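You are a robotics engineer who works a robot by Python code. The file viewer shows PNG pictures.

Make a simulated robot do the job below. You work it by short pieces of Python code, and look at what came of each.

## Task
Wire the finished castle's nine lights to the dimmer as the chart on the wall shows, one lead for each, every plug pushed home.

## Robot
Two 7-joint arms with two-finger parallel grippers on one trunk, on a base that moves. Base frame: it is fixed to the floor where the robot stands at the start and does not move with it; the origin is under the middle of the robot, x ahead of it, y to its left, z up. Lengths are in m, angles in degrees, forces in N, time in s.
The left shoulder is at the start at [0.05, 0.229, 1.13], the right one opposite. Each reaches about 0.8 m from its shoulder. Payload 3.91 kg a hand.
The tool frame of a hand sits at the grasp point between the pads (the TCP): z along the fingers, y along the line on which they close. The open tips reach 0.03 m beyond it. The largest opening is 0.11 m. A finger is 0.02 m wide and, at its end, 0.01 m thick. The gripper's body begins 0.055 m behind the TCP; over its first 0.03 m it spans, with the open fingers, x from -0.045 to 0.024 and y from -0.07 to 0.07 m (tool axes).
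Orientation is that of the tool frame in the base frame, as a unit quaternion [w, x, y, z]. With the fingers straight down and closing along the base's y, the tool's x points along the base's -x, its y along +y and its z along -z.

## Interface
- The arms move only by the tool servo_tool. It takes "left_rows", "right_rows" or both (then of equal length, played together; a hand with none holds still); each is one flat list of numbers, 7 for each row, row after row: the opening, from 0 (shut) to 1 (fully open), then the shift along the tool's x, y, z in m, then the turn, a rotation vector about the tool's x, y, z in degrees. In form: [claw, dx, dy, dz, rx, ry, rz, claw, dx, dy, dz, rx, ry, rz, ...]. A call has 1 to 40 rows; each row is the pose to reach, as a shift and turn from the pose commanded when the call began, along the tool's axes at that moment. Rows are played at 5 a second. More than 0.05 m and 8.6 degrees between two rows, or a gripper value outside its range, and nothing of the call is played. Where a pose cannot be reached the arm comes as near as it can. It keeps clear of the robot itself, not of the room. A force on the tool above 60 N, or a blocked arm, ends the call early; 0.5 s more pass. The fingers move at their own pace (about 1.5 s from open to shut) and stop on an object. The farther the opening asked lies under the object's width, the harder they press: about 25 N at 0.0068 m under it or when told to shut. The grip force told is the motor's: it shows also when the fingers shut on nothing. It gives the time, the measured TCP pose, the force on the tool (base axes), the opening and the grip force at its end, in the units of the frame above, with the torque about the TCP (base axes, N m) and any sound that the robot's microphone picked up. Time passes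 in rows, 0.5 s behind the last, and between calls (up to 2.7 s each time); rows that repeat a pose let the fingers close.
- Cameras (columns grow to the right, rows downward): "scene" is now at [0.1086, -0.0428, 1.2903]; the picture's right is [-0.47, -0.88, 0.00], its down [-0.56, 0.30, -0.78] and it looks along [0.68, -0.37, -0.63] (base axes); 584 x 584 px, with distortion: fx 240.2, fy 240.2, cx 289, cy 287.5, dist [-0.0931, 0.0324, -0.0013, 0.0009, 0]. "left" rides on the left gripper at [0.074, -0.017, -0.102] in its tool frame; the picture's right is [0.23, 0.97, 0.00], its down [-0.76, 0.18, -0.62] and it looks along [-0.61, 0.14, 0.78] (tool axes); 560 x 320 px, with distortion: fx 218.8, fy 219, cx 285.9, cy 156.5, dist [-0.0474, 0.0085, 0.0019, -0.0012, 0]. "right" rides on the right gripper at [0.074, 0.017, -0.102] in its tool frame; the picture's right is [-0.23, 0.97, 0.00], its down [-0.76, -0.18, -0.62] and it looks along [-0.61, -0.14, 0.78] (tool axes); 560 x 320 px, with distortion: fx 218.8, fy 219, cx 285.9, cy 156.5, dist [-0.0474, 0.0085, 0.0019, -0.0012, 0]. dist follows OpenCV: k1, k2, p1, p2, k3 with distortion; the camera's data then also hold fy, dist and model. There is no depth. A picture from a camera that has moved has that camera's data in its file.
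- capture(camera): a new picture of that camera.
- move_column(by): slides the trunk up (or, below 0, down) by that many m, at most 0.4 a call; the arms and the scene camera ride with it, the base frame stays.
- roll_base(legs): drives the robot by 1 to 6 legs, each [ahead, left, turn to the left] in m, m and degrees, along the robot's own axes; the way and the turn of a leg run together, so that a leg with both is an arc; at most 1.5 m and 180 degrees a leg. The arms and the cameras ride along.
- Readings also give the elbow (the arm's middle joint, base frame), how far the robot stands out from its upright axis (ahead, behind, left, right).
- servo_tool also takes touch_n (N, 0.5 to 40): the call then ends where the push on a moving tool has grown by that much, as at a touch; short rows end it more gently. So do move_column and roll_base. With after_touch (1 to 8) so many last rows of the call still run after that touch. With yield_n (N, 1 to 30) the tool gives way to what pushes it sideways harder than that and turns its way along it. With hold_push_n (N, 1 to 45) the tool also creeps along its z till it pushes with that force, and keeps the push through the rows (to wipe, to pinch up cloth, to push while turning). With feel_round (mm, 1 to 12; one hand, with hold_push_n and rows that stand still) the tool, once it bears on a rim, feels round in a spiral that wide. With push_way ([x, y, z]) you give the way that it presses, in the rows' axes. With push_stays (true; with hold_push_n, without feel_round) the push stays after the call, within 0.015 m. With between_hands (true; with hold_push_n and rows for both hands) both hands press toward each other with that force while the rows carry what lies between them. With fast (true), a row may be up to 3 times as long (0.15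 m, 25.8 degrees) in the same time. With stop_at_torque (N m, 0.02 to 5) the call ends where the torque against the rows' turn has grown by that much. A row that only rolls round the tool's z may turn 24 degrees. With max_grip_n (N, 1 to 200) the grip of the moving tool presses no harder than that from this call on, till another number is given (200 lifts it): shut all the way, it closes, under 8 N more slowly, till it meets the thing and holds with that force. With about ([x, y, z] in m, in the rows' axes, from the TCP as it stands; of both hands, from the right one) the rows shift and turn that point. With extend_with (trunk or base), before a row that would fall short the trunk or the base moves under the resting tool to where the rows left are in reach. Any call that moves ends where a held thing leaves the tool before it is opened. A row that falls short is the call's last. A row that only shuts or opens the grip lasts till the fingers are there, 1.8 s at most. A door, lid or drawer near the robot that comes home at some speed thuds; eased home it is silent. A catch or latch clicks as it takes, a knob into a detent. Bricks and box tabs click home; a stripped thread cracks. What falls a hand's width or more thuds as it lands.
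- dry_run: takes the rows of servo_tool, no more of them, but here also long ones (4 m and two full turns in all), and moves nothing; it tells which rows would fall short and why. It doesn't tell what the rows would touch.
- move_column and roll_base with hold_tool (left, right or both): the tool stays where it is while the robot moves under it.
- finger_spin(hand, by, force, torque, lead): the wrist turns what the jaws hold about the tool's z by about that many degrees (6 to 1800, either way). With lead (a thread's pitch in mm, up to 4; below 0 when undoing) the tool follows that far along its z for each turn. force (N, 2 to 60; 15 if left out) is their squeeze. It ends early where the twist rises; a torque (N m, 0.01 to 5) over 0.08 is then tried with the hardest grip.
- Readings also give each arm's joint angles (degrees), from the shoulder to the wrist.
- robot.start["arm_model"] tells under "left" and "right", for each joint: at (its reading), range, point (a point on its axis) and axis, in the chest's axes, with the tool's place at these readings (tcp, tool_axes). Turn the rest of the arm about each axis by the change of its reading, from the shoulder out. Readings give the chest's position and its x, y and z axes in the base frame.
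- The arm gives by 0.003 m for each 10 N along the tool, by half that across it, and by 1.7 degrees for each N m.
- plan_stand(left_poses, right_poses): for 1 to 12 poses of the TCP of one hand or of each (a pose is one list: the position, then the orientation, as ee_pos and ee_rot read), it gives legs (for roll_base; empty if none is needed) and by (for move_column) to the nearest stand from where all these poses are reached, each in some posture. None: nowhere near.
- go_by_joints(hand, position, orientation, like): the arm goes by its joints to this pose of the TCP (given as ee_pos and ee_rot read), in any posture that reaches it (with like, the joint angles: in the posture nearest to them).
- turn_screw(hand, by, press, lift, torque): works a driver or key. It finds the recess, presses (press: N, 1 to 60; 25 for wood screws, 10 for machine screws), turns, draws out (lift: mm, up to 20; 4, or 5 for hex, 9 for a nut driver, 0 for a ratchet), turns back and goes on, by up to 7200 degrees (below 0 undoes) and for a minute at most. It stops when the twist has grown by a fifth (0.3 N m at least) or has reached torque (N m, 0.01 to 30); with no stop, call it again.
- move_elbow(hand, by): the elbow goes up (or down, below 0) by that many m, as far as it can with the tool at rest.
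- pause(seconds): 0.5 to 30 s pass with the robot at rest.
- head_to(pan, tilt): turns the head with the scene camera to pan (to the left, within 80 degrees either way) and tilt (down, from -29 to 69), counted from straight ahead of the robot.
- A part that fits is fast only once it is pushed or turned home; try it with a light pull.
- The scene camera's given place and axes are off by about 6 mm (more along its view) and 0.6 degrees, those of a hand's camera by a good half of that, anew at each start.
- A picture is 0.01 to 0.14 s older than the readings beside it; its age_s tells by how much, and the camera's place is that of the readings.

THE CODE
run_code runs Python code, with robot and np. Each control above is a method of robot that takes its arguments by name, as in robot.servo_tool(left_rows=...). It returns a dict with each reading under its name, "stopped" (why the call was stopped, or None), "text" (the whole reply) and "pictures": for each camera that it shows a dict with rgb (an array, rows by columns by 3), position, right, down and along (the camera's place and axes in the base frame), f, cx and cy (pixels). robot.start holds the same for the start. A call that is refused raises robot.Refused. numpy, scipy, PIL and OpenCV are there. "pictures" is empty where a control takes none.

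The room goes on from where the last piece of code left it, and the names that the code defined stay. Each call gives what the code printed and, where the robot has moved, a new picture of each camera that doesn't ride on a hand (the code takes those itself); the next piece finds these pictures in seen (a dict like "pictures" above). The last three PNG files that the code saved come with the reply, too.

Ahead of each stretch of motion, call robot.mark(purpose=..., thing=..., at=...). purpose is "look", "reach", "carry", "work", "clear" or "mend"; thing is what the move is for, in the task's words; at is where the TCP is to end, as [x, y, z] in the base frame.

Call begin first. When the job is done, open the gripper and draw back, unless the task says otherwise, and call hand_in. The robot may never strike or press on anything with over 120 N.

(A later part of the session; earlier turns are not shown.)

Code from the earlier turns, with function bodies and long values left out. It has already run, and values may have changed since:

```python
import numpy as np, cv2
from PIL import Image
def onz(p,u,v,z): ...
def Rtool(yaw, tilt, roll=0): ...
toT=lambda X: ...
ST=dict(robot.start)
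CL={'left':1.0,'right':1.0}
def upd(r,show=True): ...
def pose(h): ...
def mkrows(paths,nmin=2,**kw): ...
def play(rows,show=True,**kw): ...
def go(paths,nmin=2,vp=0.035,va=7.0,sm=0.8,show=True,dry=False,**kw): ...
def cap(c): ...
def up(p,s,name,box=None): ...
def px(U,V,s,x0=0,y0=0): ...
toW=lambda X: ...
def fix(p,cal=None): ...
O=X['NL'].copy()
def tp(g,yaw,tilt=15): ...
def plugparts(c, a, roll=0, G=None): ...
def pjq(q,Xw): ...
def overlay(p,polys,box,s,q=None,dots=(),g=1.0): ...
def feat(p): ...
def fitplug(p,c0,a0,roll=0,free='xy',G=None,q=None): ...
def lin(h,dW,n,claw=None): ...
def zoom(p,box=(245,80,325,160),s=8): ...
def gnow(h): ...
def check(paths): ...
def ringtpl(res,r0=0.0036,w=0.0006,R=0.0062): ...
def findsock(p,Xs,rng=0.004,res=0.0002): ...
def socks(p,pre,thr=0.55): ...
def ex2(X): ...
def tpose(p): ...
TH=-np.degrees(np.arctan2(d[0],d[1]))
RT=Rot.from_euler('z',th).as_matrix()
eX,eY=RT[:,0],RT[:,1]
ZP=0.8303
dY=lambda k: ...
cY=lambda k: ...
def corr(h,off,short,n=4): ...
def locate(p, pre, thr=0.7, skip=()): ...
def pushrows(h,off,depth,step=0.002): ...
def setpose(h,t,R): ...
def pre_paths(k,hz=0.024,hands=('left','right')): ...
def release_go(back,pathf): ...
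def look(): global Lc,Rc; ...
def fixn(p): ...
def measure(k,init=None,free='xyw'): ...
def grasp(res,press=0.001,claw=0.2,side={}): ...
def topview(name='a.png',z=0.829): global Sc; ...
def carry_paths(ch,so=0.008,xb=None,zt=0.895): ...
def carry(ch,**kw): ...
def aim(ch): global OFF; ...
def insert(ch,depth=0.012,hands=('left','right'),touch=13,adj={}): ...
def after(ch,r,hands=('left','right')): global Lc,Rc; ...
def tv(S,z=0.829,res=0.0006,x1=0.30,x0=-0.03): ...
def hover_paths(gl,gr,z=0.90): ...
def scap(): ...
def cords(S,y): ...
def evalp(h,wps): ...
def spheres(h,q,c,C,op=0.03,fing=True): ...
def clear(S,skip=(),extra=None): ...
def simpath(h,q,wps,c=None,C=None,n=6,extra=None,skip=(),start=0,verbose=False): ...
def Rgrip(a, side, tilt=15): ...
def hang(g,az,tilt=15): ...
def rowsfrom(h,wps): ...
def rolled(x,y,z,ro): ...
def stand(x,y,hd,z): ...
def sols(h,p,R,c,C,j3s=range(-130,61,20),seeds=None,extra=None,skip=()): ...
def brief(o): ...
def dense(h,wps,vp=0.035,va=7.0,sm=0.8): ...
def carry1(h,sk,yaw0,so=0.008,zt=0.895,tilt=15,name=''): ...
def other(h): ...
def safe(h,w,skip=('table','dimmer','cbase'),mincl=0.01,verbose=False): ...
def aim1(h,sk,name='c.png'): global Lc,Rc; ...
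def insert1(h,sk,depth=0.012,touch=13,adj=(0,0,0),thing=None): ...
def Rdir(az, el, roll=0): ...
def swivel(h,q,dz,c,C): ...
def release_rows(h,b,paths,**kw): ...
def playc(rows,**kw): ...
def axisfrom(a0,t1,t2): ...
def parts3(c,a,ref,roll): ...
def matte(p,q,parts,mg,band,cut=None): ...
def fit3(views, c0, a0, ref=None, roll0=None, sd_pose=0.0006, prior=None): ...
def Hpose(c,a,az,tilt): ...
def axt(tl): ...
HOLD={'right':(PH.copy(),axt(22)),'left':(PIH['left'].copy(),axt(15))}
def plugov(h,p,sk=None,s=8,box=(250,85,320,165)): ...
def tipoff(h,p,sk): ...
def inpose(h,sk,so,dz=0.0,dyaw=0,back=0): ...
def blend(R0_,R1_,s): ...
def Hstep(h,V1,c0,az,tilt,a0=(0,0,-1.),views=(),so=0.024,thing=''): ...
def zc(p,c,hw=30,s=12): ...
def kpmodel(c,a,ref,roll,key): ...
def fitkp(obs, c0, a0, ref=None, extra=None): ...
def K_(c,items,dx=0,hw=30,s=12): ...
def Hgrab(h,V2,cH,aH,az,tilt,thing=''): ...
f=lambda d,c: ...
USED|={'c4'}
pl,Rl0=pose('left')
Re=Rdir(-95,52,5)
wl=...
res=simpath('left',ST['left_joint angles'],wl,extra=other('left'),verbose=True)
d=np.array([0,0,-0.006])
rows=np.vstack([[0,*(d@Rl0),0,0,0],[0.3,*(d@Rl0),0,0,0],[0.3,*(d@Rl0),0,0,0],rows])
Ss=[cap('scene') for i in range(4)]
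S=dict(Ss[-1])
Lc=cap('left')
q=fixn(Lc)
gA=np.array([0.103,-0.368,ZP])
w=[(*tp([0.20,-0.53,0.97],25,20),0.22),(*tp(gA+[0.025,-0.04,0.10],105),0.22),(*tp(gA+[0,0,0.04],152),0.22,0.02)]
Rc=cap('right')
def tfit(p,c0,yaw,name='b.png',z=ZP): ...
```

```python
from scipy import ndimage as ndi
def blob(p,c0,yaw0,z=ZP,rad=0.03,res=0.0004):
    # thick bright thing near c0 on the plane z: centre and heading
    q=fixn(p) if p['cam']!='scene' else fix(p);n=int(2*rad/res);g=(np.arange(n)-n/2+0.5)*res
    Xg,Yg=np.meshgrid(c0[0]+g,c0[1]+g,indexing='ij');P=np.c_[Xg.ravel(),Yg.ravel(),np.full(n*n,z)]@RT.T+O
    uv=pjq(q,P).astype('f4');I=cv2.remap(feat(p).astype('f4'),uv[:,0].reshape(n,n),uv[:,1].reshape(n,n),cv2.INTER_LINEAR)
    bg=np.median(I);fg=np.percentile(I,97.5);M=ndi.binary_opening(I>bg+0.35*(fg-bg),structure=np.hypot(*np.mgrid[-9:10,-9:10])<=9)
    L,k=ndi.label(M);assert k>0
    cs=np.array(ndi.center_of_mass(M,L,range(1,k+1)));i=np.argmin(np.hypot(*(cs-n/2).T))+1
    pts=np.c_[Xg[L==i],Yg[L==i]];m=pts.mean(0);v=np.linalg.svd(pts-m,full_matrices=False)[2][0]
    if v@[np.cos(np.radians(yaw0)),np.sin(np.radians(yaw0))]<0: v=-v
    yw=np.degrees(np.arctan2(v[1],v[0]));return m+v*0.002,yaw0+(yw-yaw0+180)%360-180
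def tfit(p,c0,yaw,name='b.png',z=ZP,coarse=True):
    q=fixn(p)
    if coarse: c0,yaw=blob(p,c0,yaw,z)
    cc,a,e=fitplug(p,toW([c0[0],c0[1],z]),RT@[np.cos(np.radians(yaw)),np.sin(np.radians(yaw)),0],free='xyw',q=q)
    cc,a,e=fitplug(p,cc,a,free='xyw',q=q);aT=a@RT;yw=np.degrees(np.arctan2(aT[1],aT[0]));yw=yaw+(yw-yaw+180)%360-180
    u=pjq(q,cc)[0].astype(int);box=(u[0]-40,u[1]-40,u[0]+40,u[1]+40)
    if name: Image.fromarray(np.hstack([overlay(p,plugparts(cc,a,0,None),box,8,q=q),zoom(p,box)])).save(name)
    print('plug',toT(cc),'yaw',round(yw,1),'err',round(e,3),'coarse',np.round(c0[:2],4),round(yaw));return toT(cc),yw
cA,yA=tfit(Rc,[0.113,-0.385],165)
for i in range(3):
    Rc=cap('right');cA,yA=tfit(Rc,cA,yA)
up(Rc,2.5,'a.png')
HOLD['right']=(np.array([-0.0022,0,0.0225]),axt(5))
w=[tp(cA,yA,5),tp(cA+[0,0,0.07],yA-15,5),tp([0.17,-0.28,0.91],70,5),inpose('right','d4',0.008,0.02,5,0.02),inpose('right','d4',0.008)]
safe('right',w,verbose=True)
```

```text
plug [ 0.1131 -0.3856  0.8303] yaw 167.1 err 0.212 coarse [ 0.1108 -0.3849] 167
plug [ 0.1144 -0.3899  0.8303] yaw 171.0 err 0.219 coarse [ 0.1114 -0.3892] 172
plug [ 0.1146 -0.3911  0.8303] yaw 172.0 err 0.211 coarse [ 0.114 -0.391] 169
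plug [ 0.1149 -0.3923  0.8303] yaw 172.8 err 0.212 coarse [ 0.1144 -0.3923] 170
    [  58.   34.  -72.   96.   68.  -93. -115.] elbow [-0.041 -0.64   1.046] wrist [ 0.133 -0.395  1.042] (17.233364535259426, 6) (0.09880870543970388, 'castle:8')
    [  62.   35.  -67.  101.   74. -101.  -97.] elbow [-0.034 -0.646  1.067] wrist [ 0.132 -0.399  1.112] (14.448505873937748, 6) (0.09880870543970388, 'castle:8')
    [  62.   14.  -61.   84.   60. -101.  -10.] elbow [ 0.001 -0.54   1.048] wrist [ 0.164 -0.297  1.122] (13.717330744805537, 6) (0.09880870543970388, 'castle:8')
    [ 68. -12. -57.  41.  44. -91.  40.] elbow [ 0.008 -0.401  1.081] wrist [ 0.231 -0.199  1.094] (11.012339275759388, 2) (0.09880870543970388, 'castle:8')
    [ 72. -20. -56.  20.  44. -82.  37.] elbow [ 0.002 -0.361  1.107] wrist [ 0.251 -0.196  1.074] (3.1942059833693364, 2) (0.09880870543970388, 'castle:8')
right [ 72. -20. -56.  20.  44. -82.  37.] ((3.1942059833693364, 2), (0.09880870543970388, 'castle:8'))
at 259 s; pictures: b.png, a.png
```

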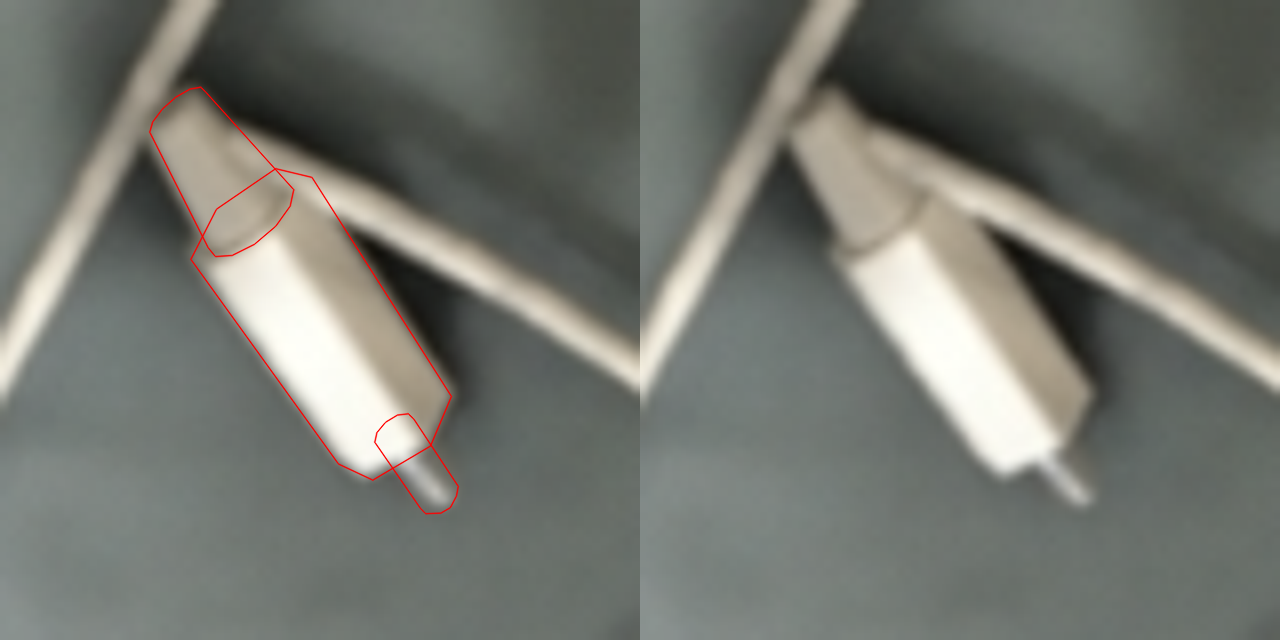

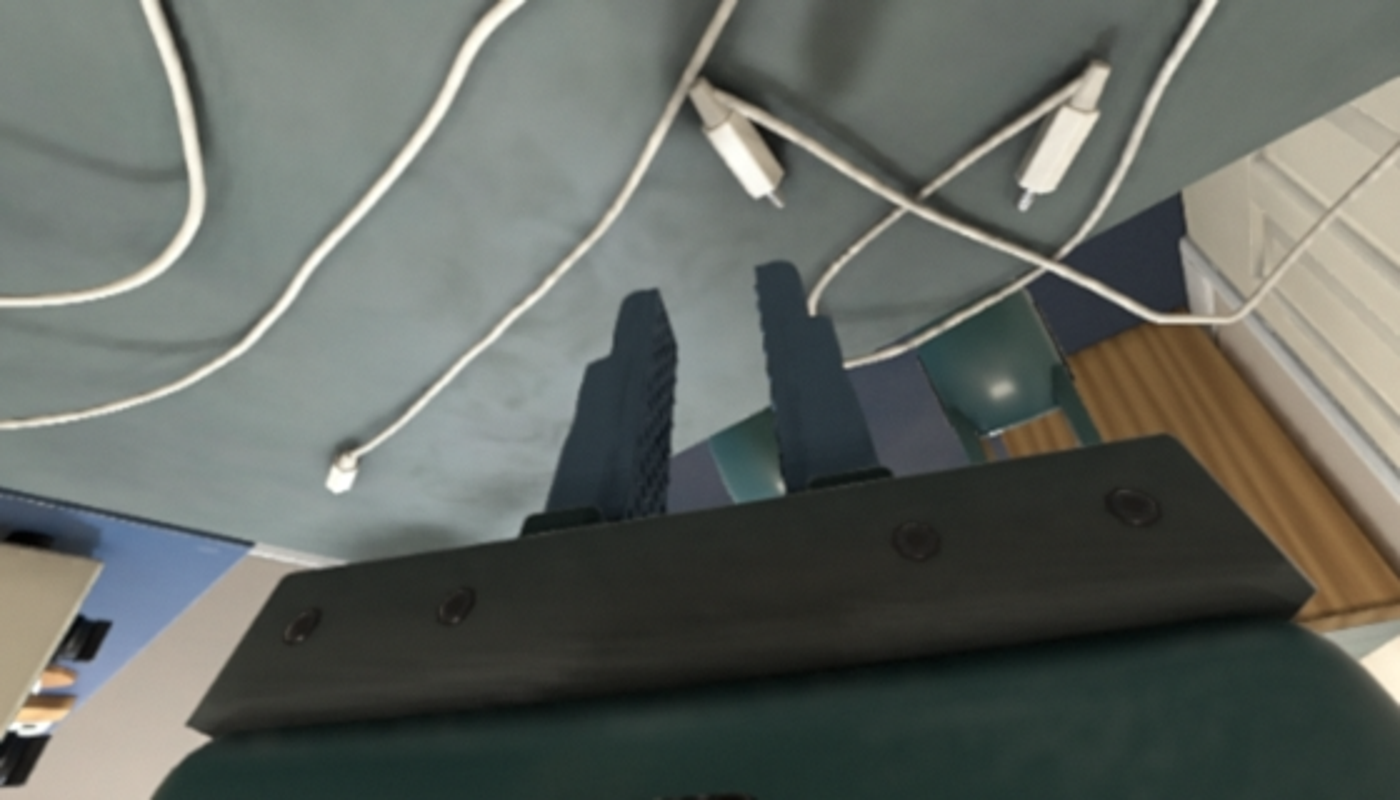

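```python
def tpick(h,c,yaw,tilt=8,lift=0.0025,claw=0.2,ahead=0.0022,thing='',z0=0.825):
    a=RT@[np.cos(np.radians(yaw)),np.sin(np.radians(yaw)),0];R=Rtool(yaw+TH,tilt);cw=toW([c[0],c[1],z0+0.0058])
    zt=z0-0.0004+lift+0.0252*np.cos(np.radians(tilt))+0.01*np.sin(np.radians(tilt))
    k=np.array([-ahead,0,0.]);k[2]=(cw[2]-zt-R[2,0]*k[0])/R[2,2];p=cw-R@k
    rows=mkrows({h:[(p+[0,0,0.016],R,claw,0.016),(p+[0,0,0.004],R,claw,0.009),(p,R,claw,0.004)]},sm=0.3)[h]
    last=rows[-1].copy();last[0]=0
    robot.mark(purpose='reach',thing=thing,at=list(p))
    play({h:np.vstack([rows,rows[-1],last])})
    G=cap(h);t,Rm=tpose(G);k2=(cw-t)@Rm;print('rows',len(rows),'in hand planned',k,'kin',k2)
    HOLD[h]=(np.array([0.5*(k[0]+k2[0]),0,0.5*(k[2]+k2[2])]),axt(tilt));setpose(h,t,Rm)
    Image.fromarray(np.hstack([plugov(h,G),zoom(G,(250,85,320,165))])).save('c.png');up(G,2.5,'a.png');return G
obs=[]
for i in range(3):
    Rc=cap('right');cA,yA=tfit(Rc,cA,yA);obs.append(np.r_[cA[:2],yA])
v=(obs[2]-obs[0])/0.9;print('v',v)
pr=obs[2]+np.clip(v*1.6,[-0.003,-0.005,-5],[0.003,0.005,5]);print(pr)
assert np.hypot(*v[:2])<0.006 and pr[2]<190
G=tpick('right',pr[:2],pr[2],thing='free plug of lead 4')
```

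```text
plug [ 0.1154 -0.3951  0.8303] yaw 176.2 err 0.209 coarse [ 0.1147 -0.3951] 174
plug [ 0.1155 -0.3956  0.8303] yaw 177.2 err 0.202 coarse [ 0.1147 -0.3956] 175
plug [ 0.1155 -0.396   0.8303] yaw 178.2 err 0.206 coarse [ 0.1148 -0.396 ] 176
v [ 0.0001 -0.001   2.2964]
[  0.1157  -0.3975 181.9018]
t 266.4 stopped: None
  extra {'left_mean force': [-0.23, -0.21, 0.08], 'right_mean force': [-0.12, -0.17, -0.15], "right joints allow a turn about the tool's z of": [310.0, -50.0]}
  left [0.4275, 0.0306, 0.8984] F [1.2, 0.9, 0.0] op 0.0335 0.0 q [ 44.  88. -74. 131. 107. -48. 105.] elb [0.27, 0.3558, 1.1673]
  right [0.5653, -0.3644, 0.8533] F [0.5, -0.6, -0.2] op 0.011 25.4 q [  59.   33.  -73.   92.   71.  -95. -125.] elb [0.3803, -0.5811, 1.0493]
rows 9 in hand planned [-0.0022  0.      0.0232] kin [-0.0026  0.0007  0.023 ]
at 267 s; pictures: scene, b.png, c.png, a.png
```

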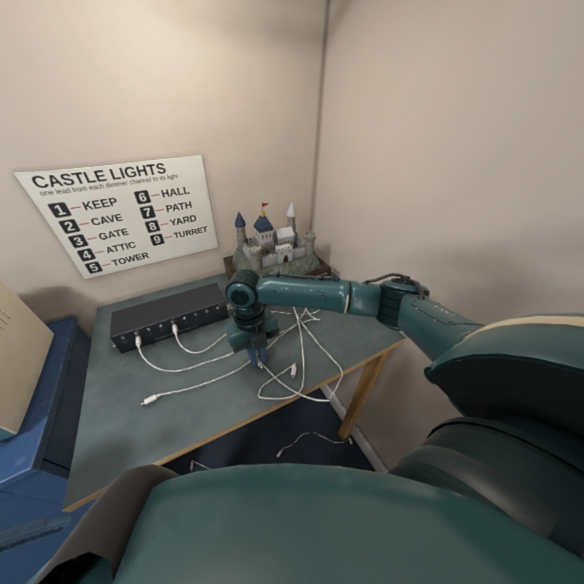

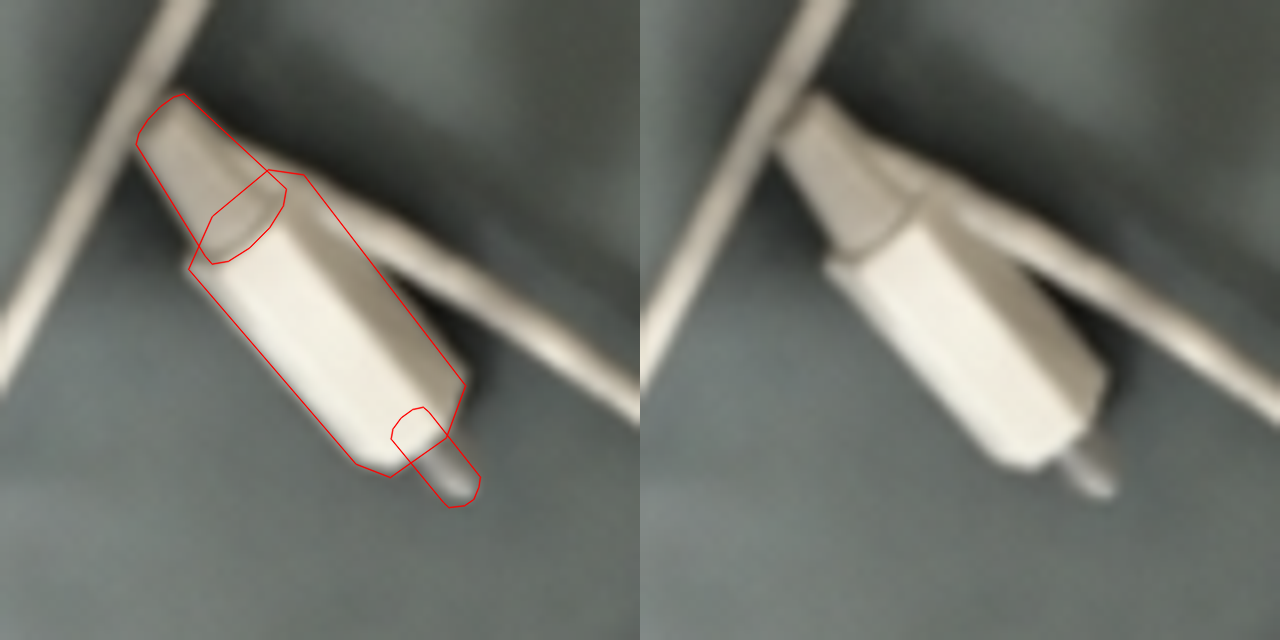

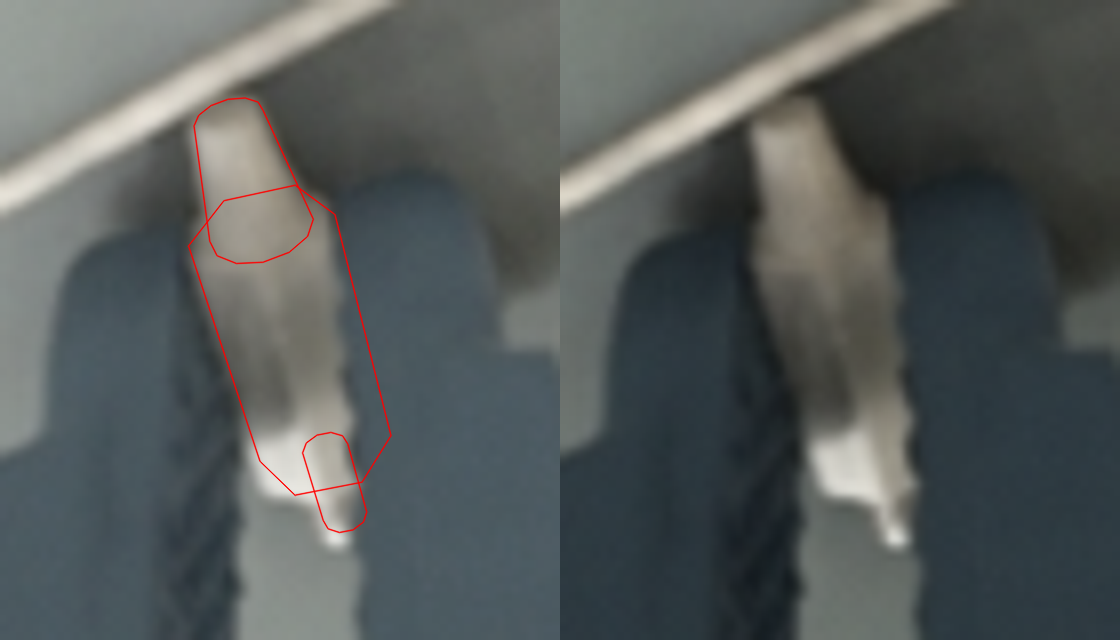

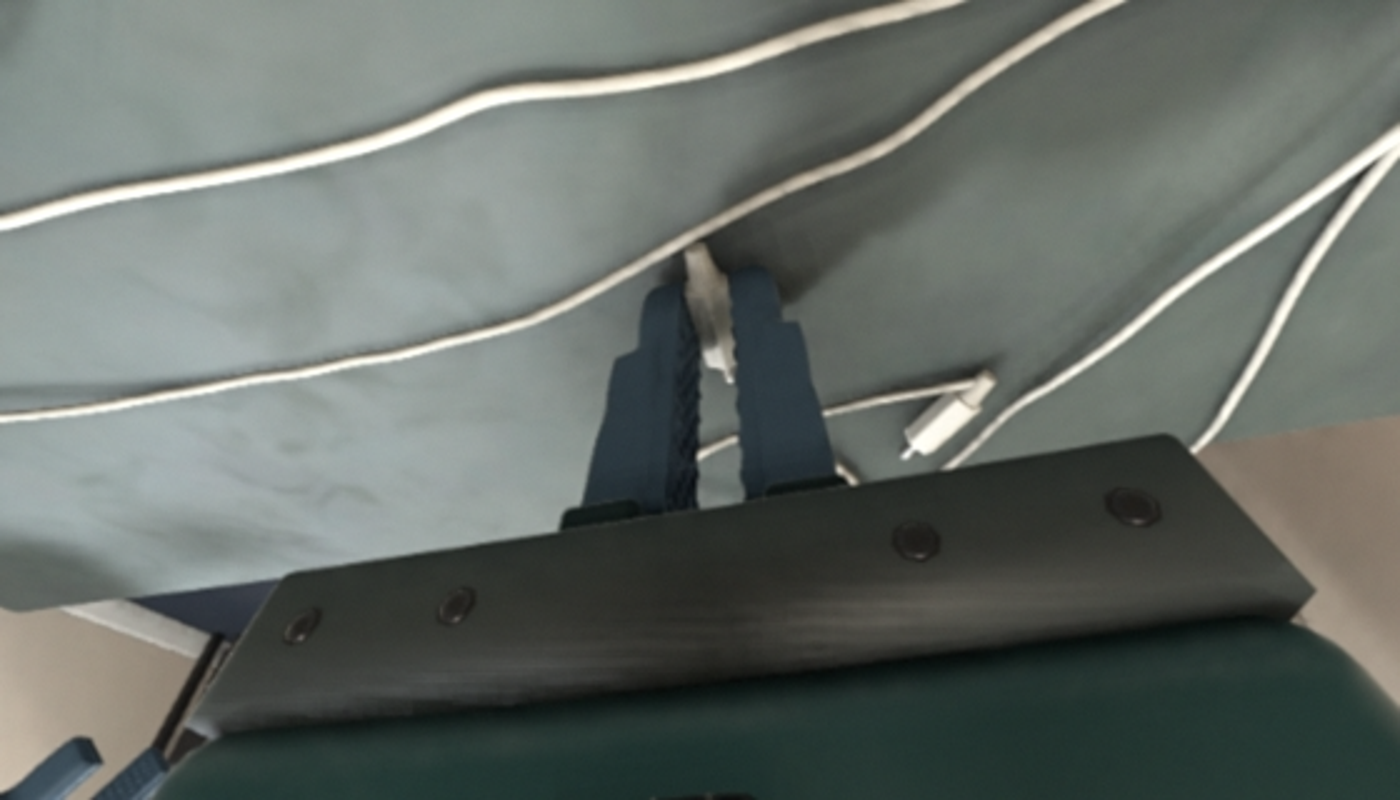

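```python
p,R=pose('right');tl=8
w=[(p+[0,0,0.035],R,0,0.02),(*tp([0.125,-0.37,0.94],145,tl),0),(*tp([0.16,-0.28,0.95],75,tl),0),(*tp([0.225,-0.21,0.91],12,tl),0),(*inpose('right','d4',0.009,0.004,0,0.008),0,0.014),(*inpose('right','d4',0.009),0,0.006)]
safe('right',w,verbose=True)
robot.mark(purpose='carry',thing='plug of lead 4 to dimmer socket 4',at=list(w[-1][0]))
go({'right':w},va=7.5)
aim1('right','d4')
```

```text
[  62.   33.  -71.   94.   74.  -99. -124.] elbow [-0.03  -0.636  1.062] wrist [ 0.149 -0.395  1.076] (15.953644333135117, 6) (0.08904383434279214, 'castle:8')
    [  65.   31.  -63.   97.   78. -105.  -84.] elbow [-0.017 -0.626  1.077] wrist [ 0.149 -0.387  1.15 ] (10.301689856972573, 6) (0.08816989795149595, 'castle:8')
    [  65.   17.  -60.   90.   66. -102.  -12.] elbow [ 0.006 -0.554  1.065] wrist [ 0.152 -0.309  1.16 ] (10.301689856972573, 6) (0.08816989795149595, 'castle:8')
    [ 65.  -3. -60.  62.  47. -97.  42.] elbow [ 0.012 -0.448  1.065] wrist [ 0.196 -0.216  1.12 ] (10.301689856972573, 6) (0.08816989795149595, 'castle:8')
    [ 68. -13. -60.  38.  44. -86.  45.] elbow [ 0.007 -0.396  1.08 ] wrist [ 0.231 -0.196  1.078] (10.213427190973475, 2) (0.08816989795149595, 'castle:8')
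    [ 69. -15. -60.  32.  44. -84.  42.] elbow [ 0.006 -0.385  1.087] wrist [ 0.239 -0.196  1.074] (8.11966688059115, 2) (0.08816989795149595, 'castle:8')
right [ 69. -15. -60.  32.  44. -84.  42.] ((8.11966688059115, 2), (0.08816989795149595, 'castle:8'))
t 274.1 stopped: None
  extra {"right joints allow a turn about the tool's z of": [130.0, -220.0]}
  left [0.4275, 0.0307, 0.8984] F [-0.4, -0.2, -0.6] op 0.0335 0.1 q [ 44.  88. -74. 131. 107. -48. 105.] elb [0.27, 0.3558, 1.1673]
  right [0.7303, -0.1801, 0.8884] F [0.6, 0.5, -0.4] op 0.011 24.9 q [ 70. -14. -64.  34.  48. -83.  44.] elb [0.4532, -0.3468, 1.0929]
right (['d1', 'd3', 'd6', 'd7', 'd8', 'd9'], array([-0.7, -0.4,  0.4]), np.float64(0.11964522799979704)) off [10.2 -0.4 -2.8] axis [ 1.    -0.002  0.006] F [ 0.5  0.6 -0.4]
at 275 s; pictures: scene, a.png, c.png
```

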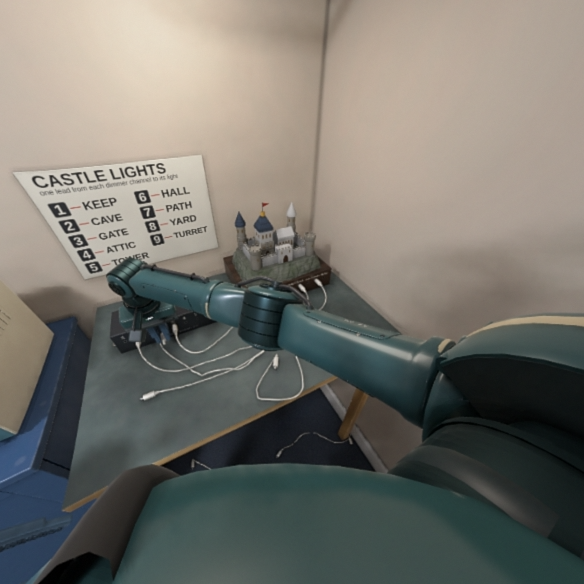

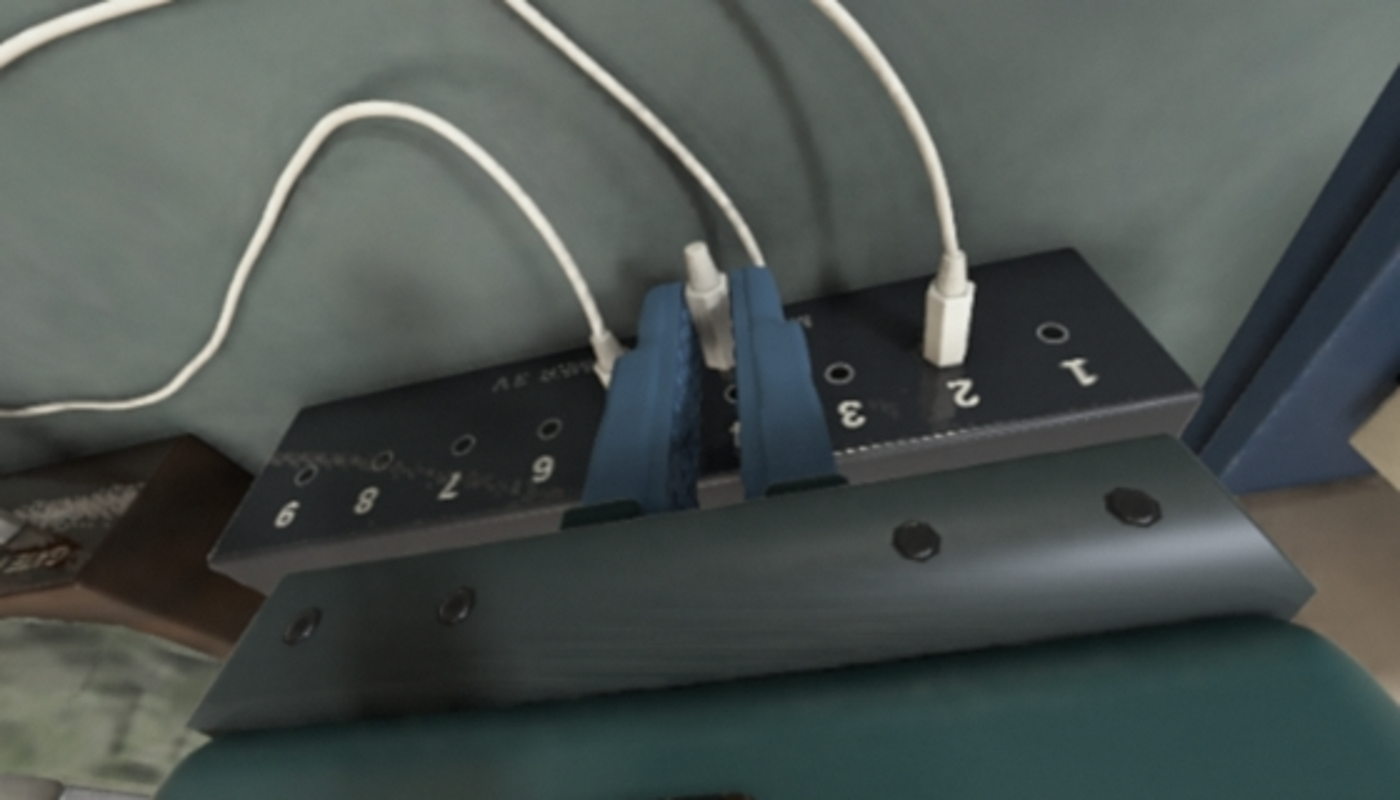

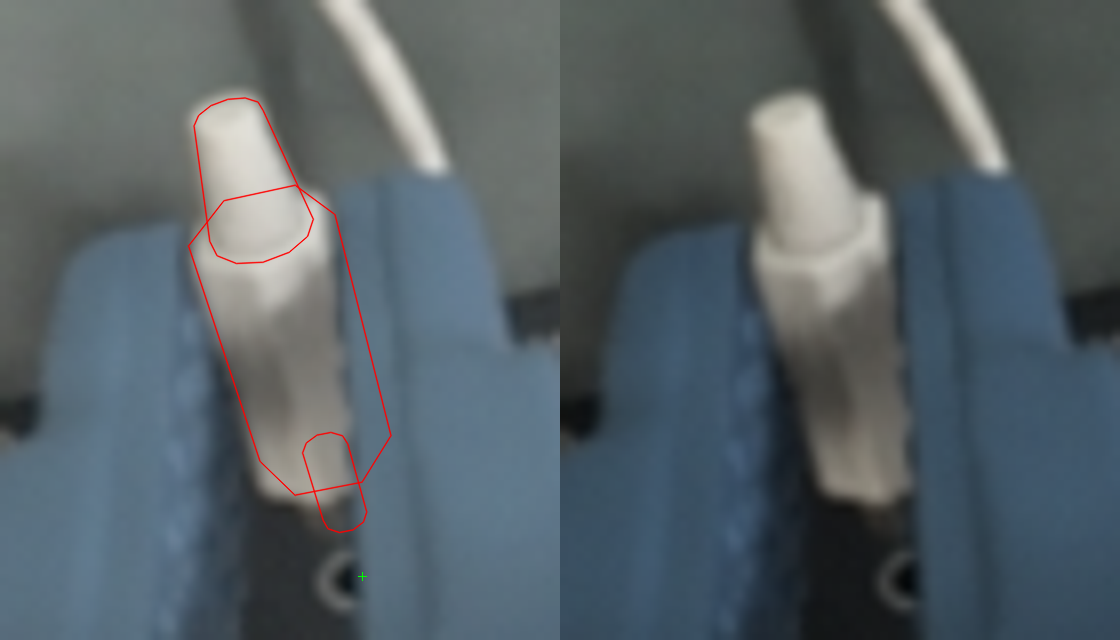

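```python
def avg(h,n=4):
    ps=[cap(h) for i in range(n)];p=dict(ps[-1]);p['rgb']=np.mean([s['rgb'] for s in ps],0).round().astype('u1');return p
Ra=avg('right',4);print(locate(Ra,'d',skip=USED|{'d4'}))
def cand(p,k,tl,ro,box=(265,90,305,162),s=11,g=0.6):
    t,R=tpose(p);q=fixn(p);return overlay(p,parts3(t+R@np.array(k),R@axt(tl),R[:,1],np.radians(ro)),box,s,q=q,g=g)
cs=[([-0.0028,0,0.0228],4.5,30),([-0.0010,0,0.0208],6,30),([0.0008,0,0.0188],8,30)]
Image.fromarray(np.hstack([cand(Ra,*c_) for c_ in cs])).save('a.png')
Image.fromarray(np.hstack([cand(G,*c_) for c_ in cs])).save('b.png')
up(cap('scene'),12,'c.png',box=(115,300,215,400))
```

```text
(['d1', 'd3', 'd6', 'd7', 'd8', 'd9'], array([-0.8,  0.3,  0.4]), np.float64(0.07247084647431734))
at 279 s; pictures: a.png, b.png, c.png
```

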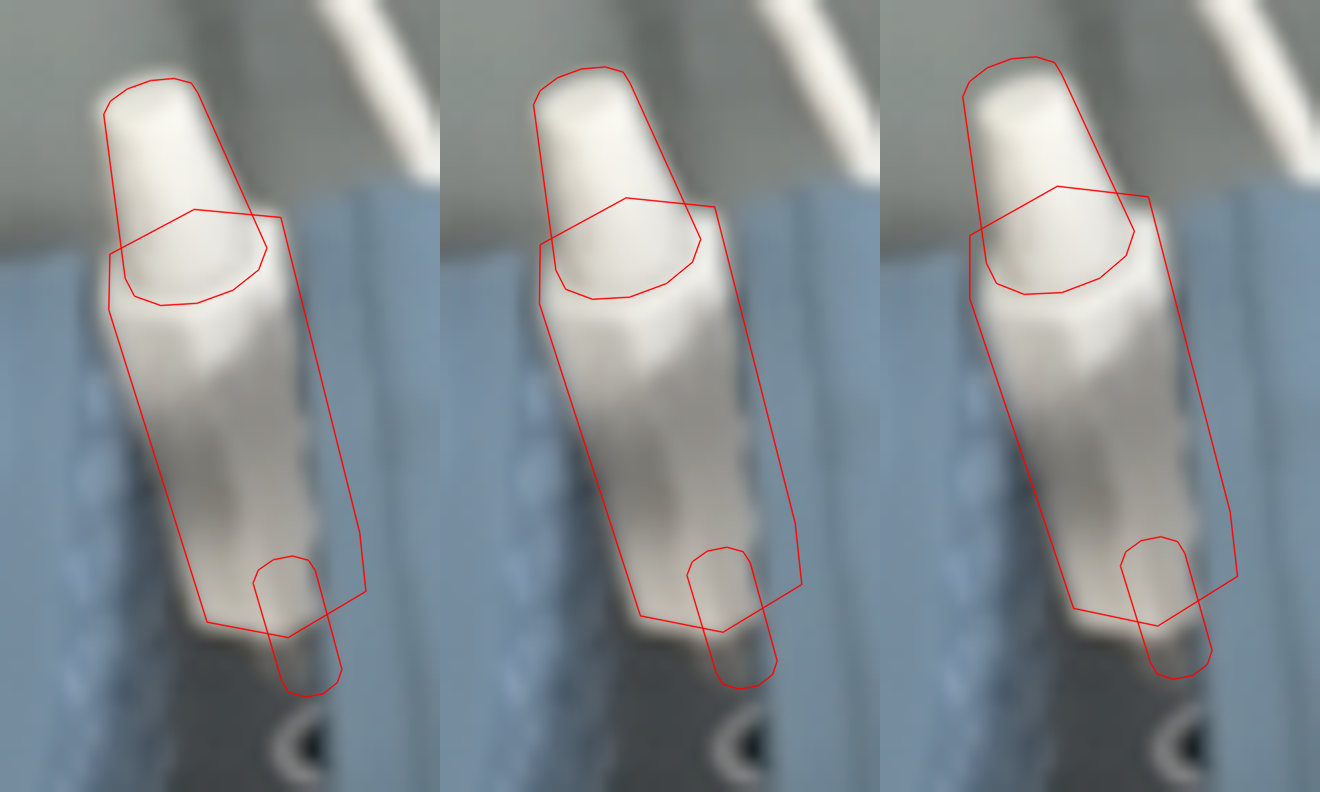

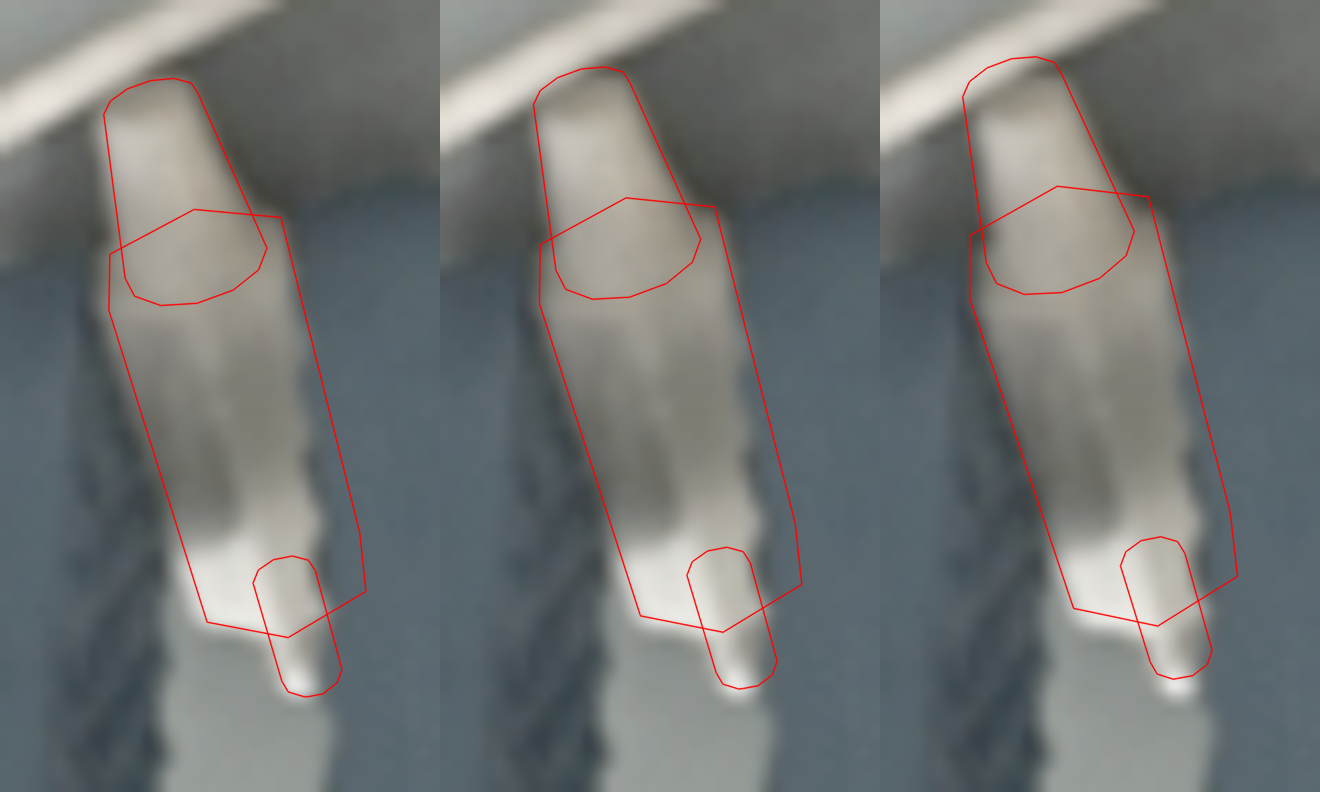

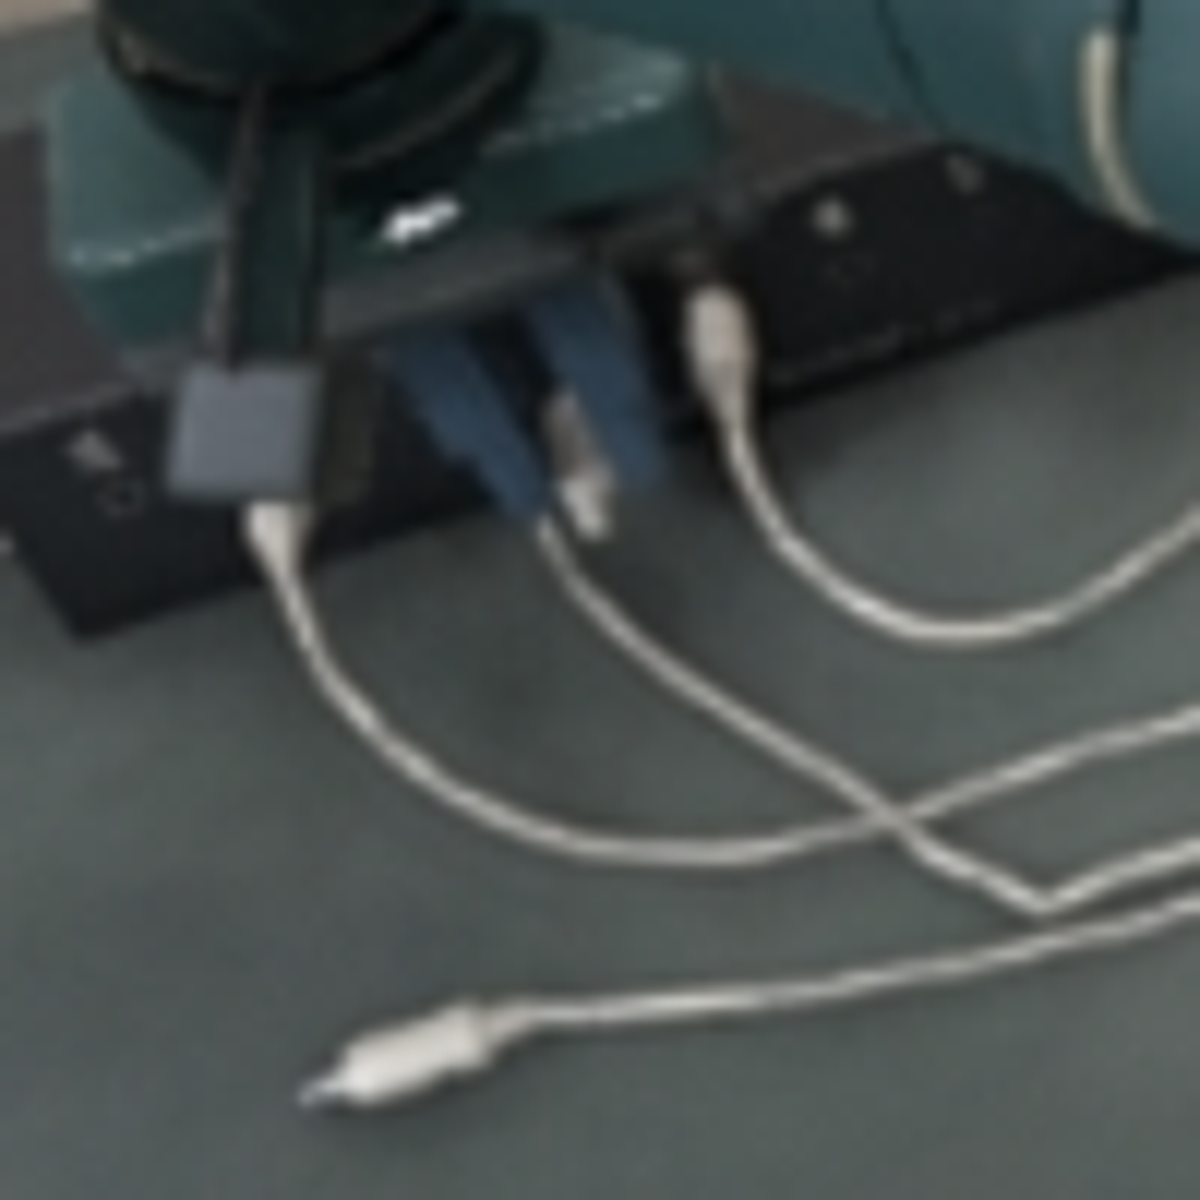

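```python
HOLD['right']=(np.array([-0.0025,-0.0002,0.0224]),axt(5))
aim1('right','d4')
r=insert1('right','d4',depth=0.0135,touch=13,thing='plug of lead 4 into dimmer socket 4')
print(r['stopped'],r.get('heard'))
```

```text
right (['d1', 'd3', 'd6', 'd7', 'd8', 'd9'], array([-0.8,  0.3,  0.4]), np.float64(0.07226013792774211)) off [10.3 -0.1 -4.3] axis [ 0.998 -0.002  0.057] F [ 0.5  0.6 -0.4]
t 285.0 stopped: None
  extra {'right hand out of reach, approached as far as the arm can': 'row 11 (row 11: joint 2 at its end (1 is at the shoulder); short by 0.003 m and 0.0 degrees)', "right joints allow a turn about the tool's z of": [130.0, -210.0]}
  left [0.4269, 0.0306, 0.8986] F [0.2, -1.7, -0.5] op 0.0335 0.0 q [ 44.  88. -74. 130. 107. -48. 105.] elb [0.27, 0.3558, 1.1673]
  right [0.7459, -0.1838, 0.8852] F [-8.5, 1.5, 0.2] op 0.011 24.8 q [ 76. -24. -61.   9.  49. -75.  33.] elb [0.4472, -0.2923, 1.1258]
right (['d1', 'd3', 'd6', 'd7', 'd8', 'd9'], array([-1.1,  0.6, -0.2]), np.float64(0.162113905864544)) off [-4.6 -0.3 -0.6] axis [ 0.999 -0.002  0.048] F [-8.6  0.5  0.2]
None None
at 285 s; pictures: scene, a.png, c.png
```

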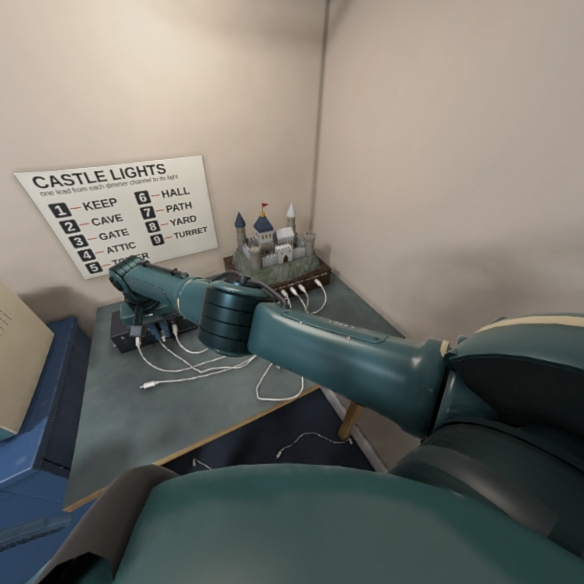

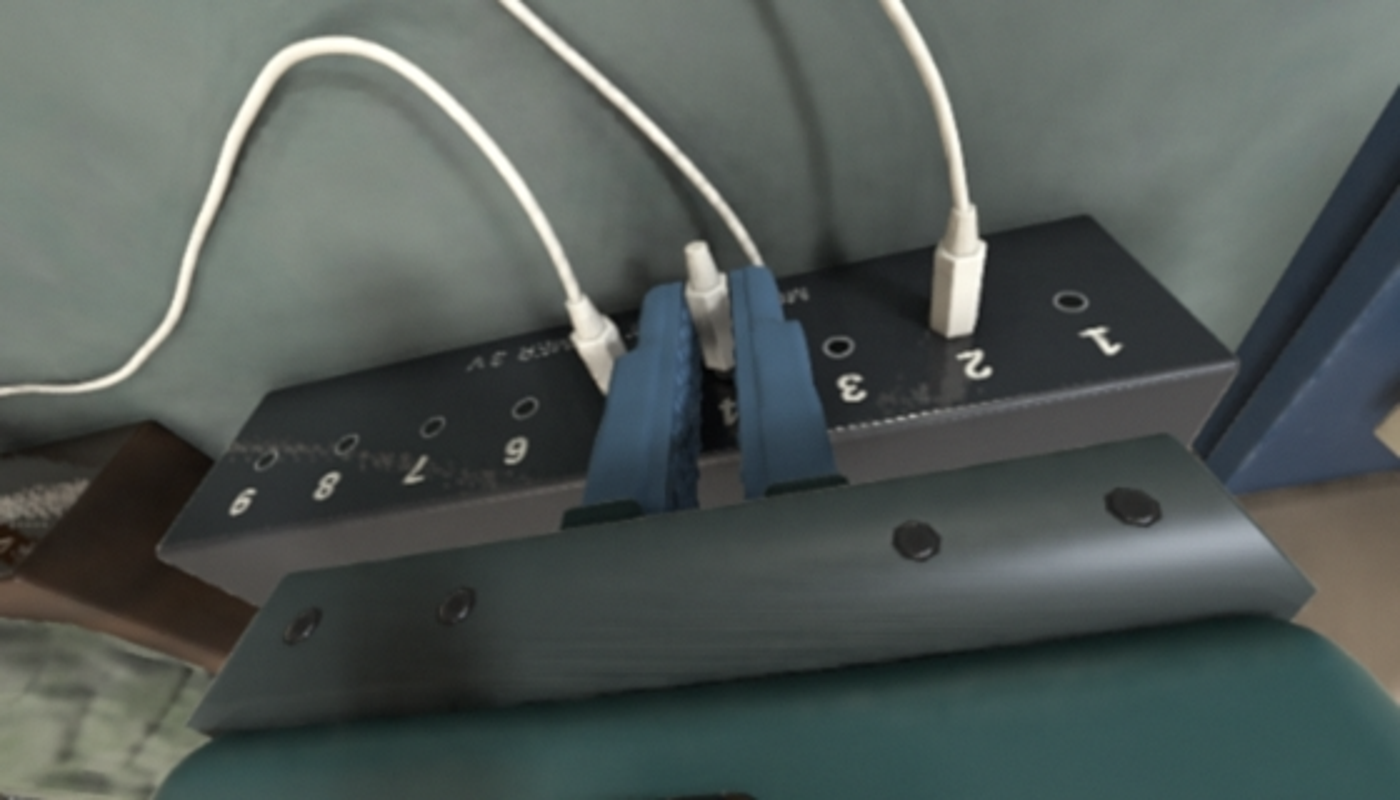

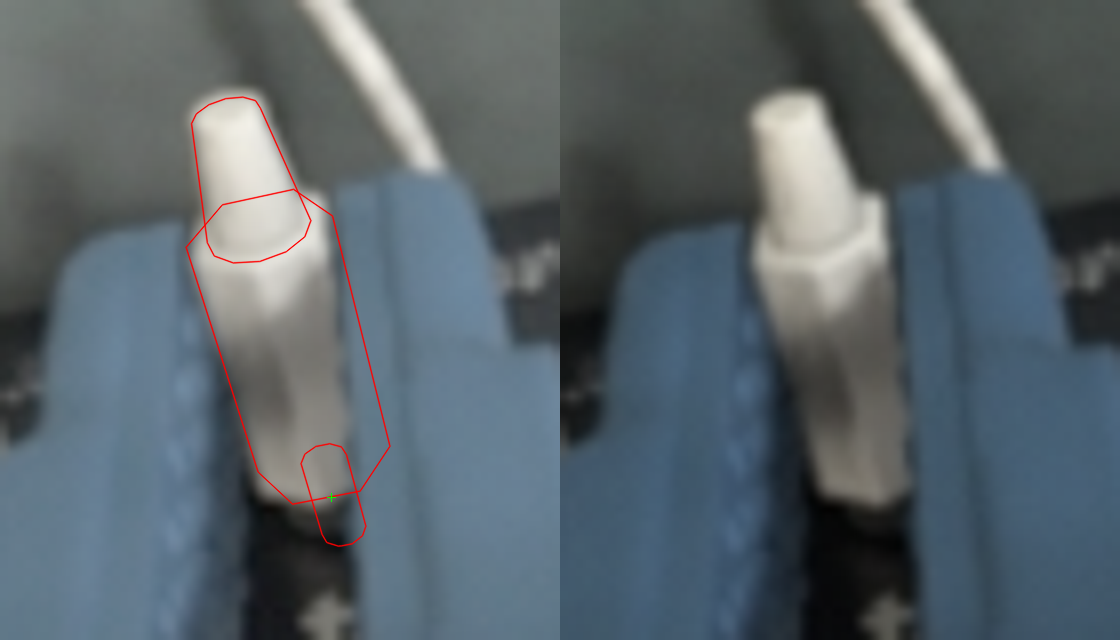

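```python
p,R=pose('right')
robot.mark(purpose='mend',thing='plug of lead 4, out of reach by a few mm',at=list(p-eX*0.013))
play({'right':lin('right',-eX*0.014,3)})
r=upd(robot.roll_base(legs=[[0.0,0.0,5.0]],hold_tool='right'));print(ST['robot x, y, heading'],ST['chest position'])
aim1('right','d4')
p,R=pose('right');print(simpath('right',ST['right_joint angles'],[(p+eX*0.024,R)],skip=('table','dimmer','cbase')))
```

```text
t 286.9 stopped: None
  extra {"right joints allow a turn about the tool's z of": [130.0, -210.0]}
  left [0.4274, 0.0307, 0.8985] F [-0.5, -0.1, -0.4] op 0.0335 0.1 q [ 44.  88. -74. 130. 107. -48. 105.] elb [0.27, 0.3558, 1.1673]
  right [0.734, -0.182, 0.8832] F [0.4, 0.5, -0.3] op 0.011 24.8 q [ 70. -15. -62.  30.  46. -82.  42.] elb [0.4548, -0.3399, 1.0917]
t 288.5 stopped: None
  left [0.4099, 0.0564, 0.8986] F [-0.2, 0.3, -0.2] op 0.0335 0.1 q [ 44.  88. -74. 130. 107. -48. 105.] elb [0.2228, 0.363, 1.1675]
  right [0.7344, -0.1819, 0.8836] F [0.4, 0.3, 0.8] op 0.0115 25.0 q [ 67.  -4. -63.  45.  48. -86.  48.] elb [0.4715, -0.3688, 1.0725]
[0.1404, -0.1718, -1.2] [0.1386, -0.1738, 1.1842]
right (['d1', 'd3', 'd6', 'd7', 'd8', 'd9'], array([-0.7,  0.3,  1. ]), np.float64(0.1257531238595675)) off [ 6.4  0.  -0.7] axis [0.998 0.001 0.06 ] F [0.4 0.3 0.8]
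(array([ 70.8781,  -9.6877, -62.2678,  30.1482,  48.6517, -81.6344,  41.8956]), (13.312258744595592, 2), (0.18194713280685035, 'castle:9'))
at 289 s; pictures: scene, a.png, c.png
```

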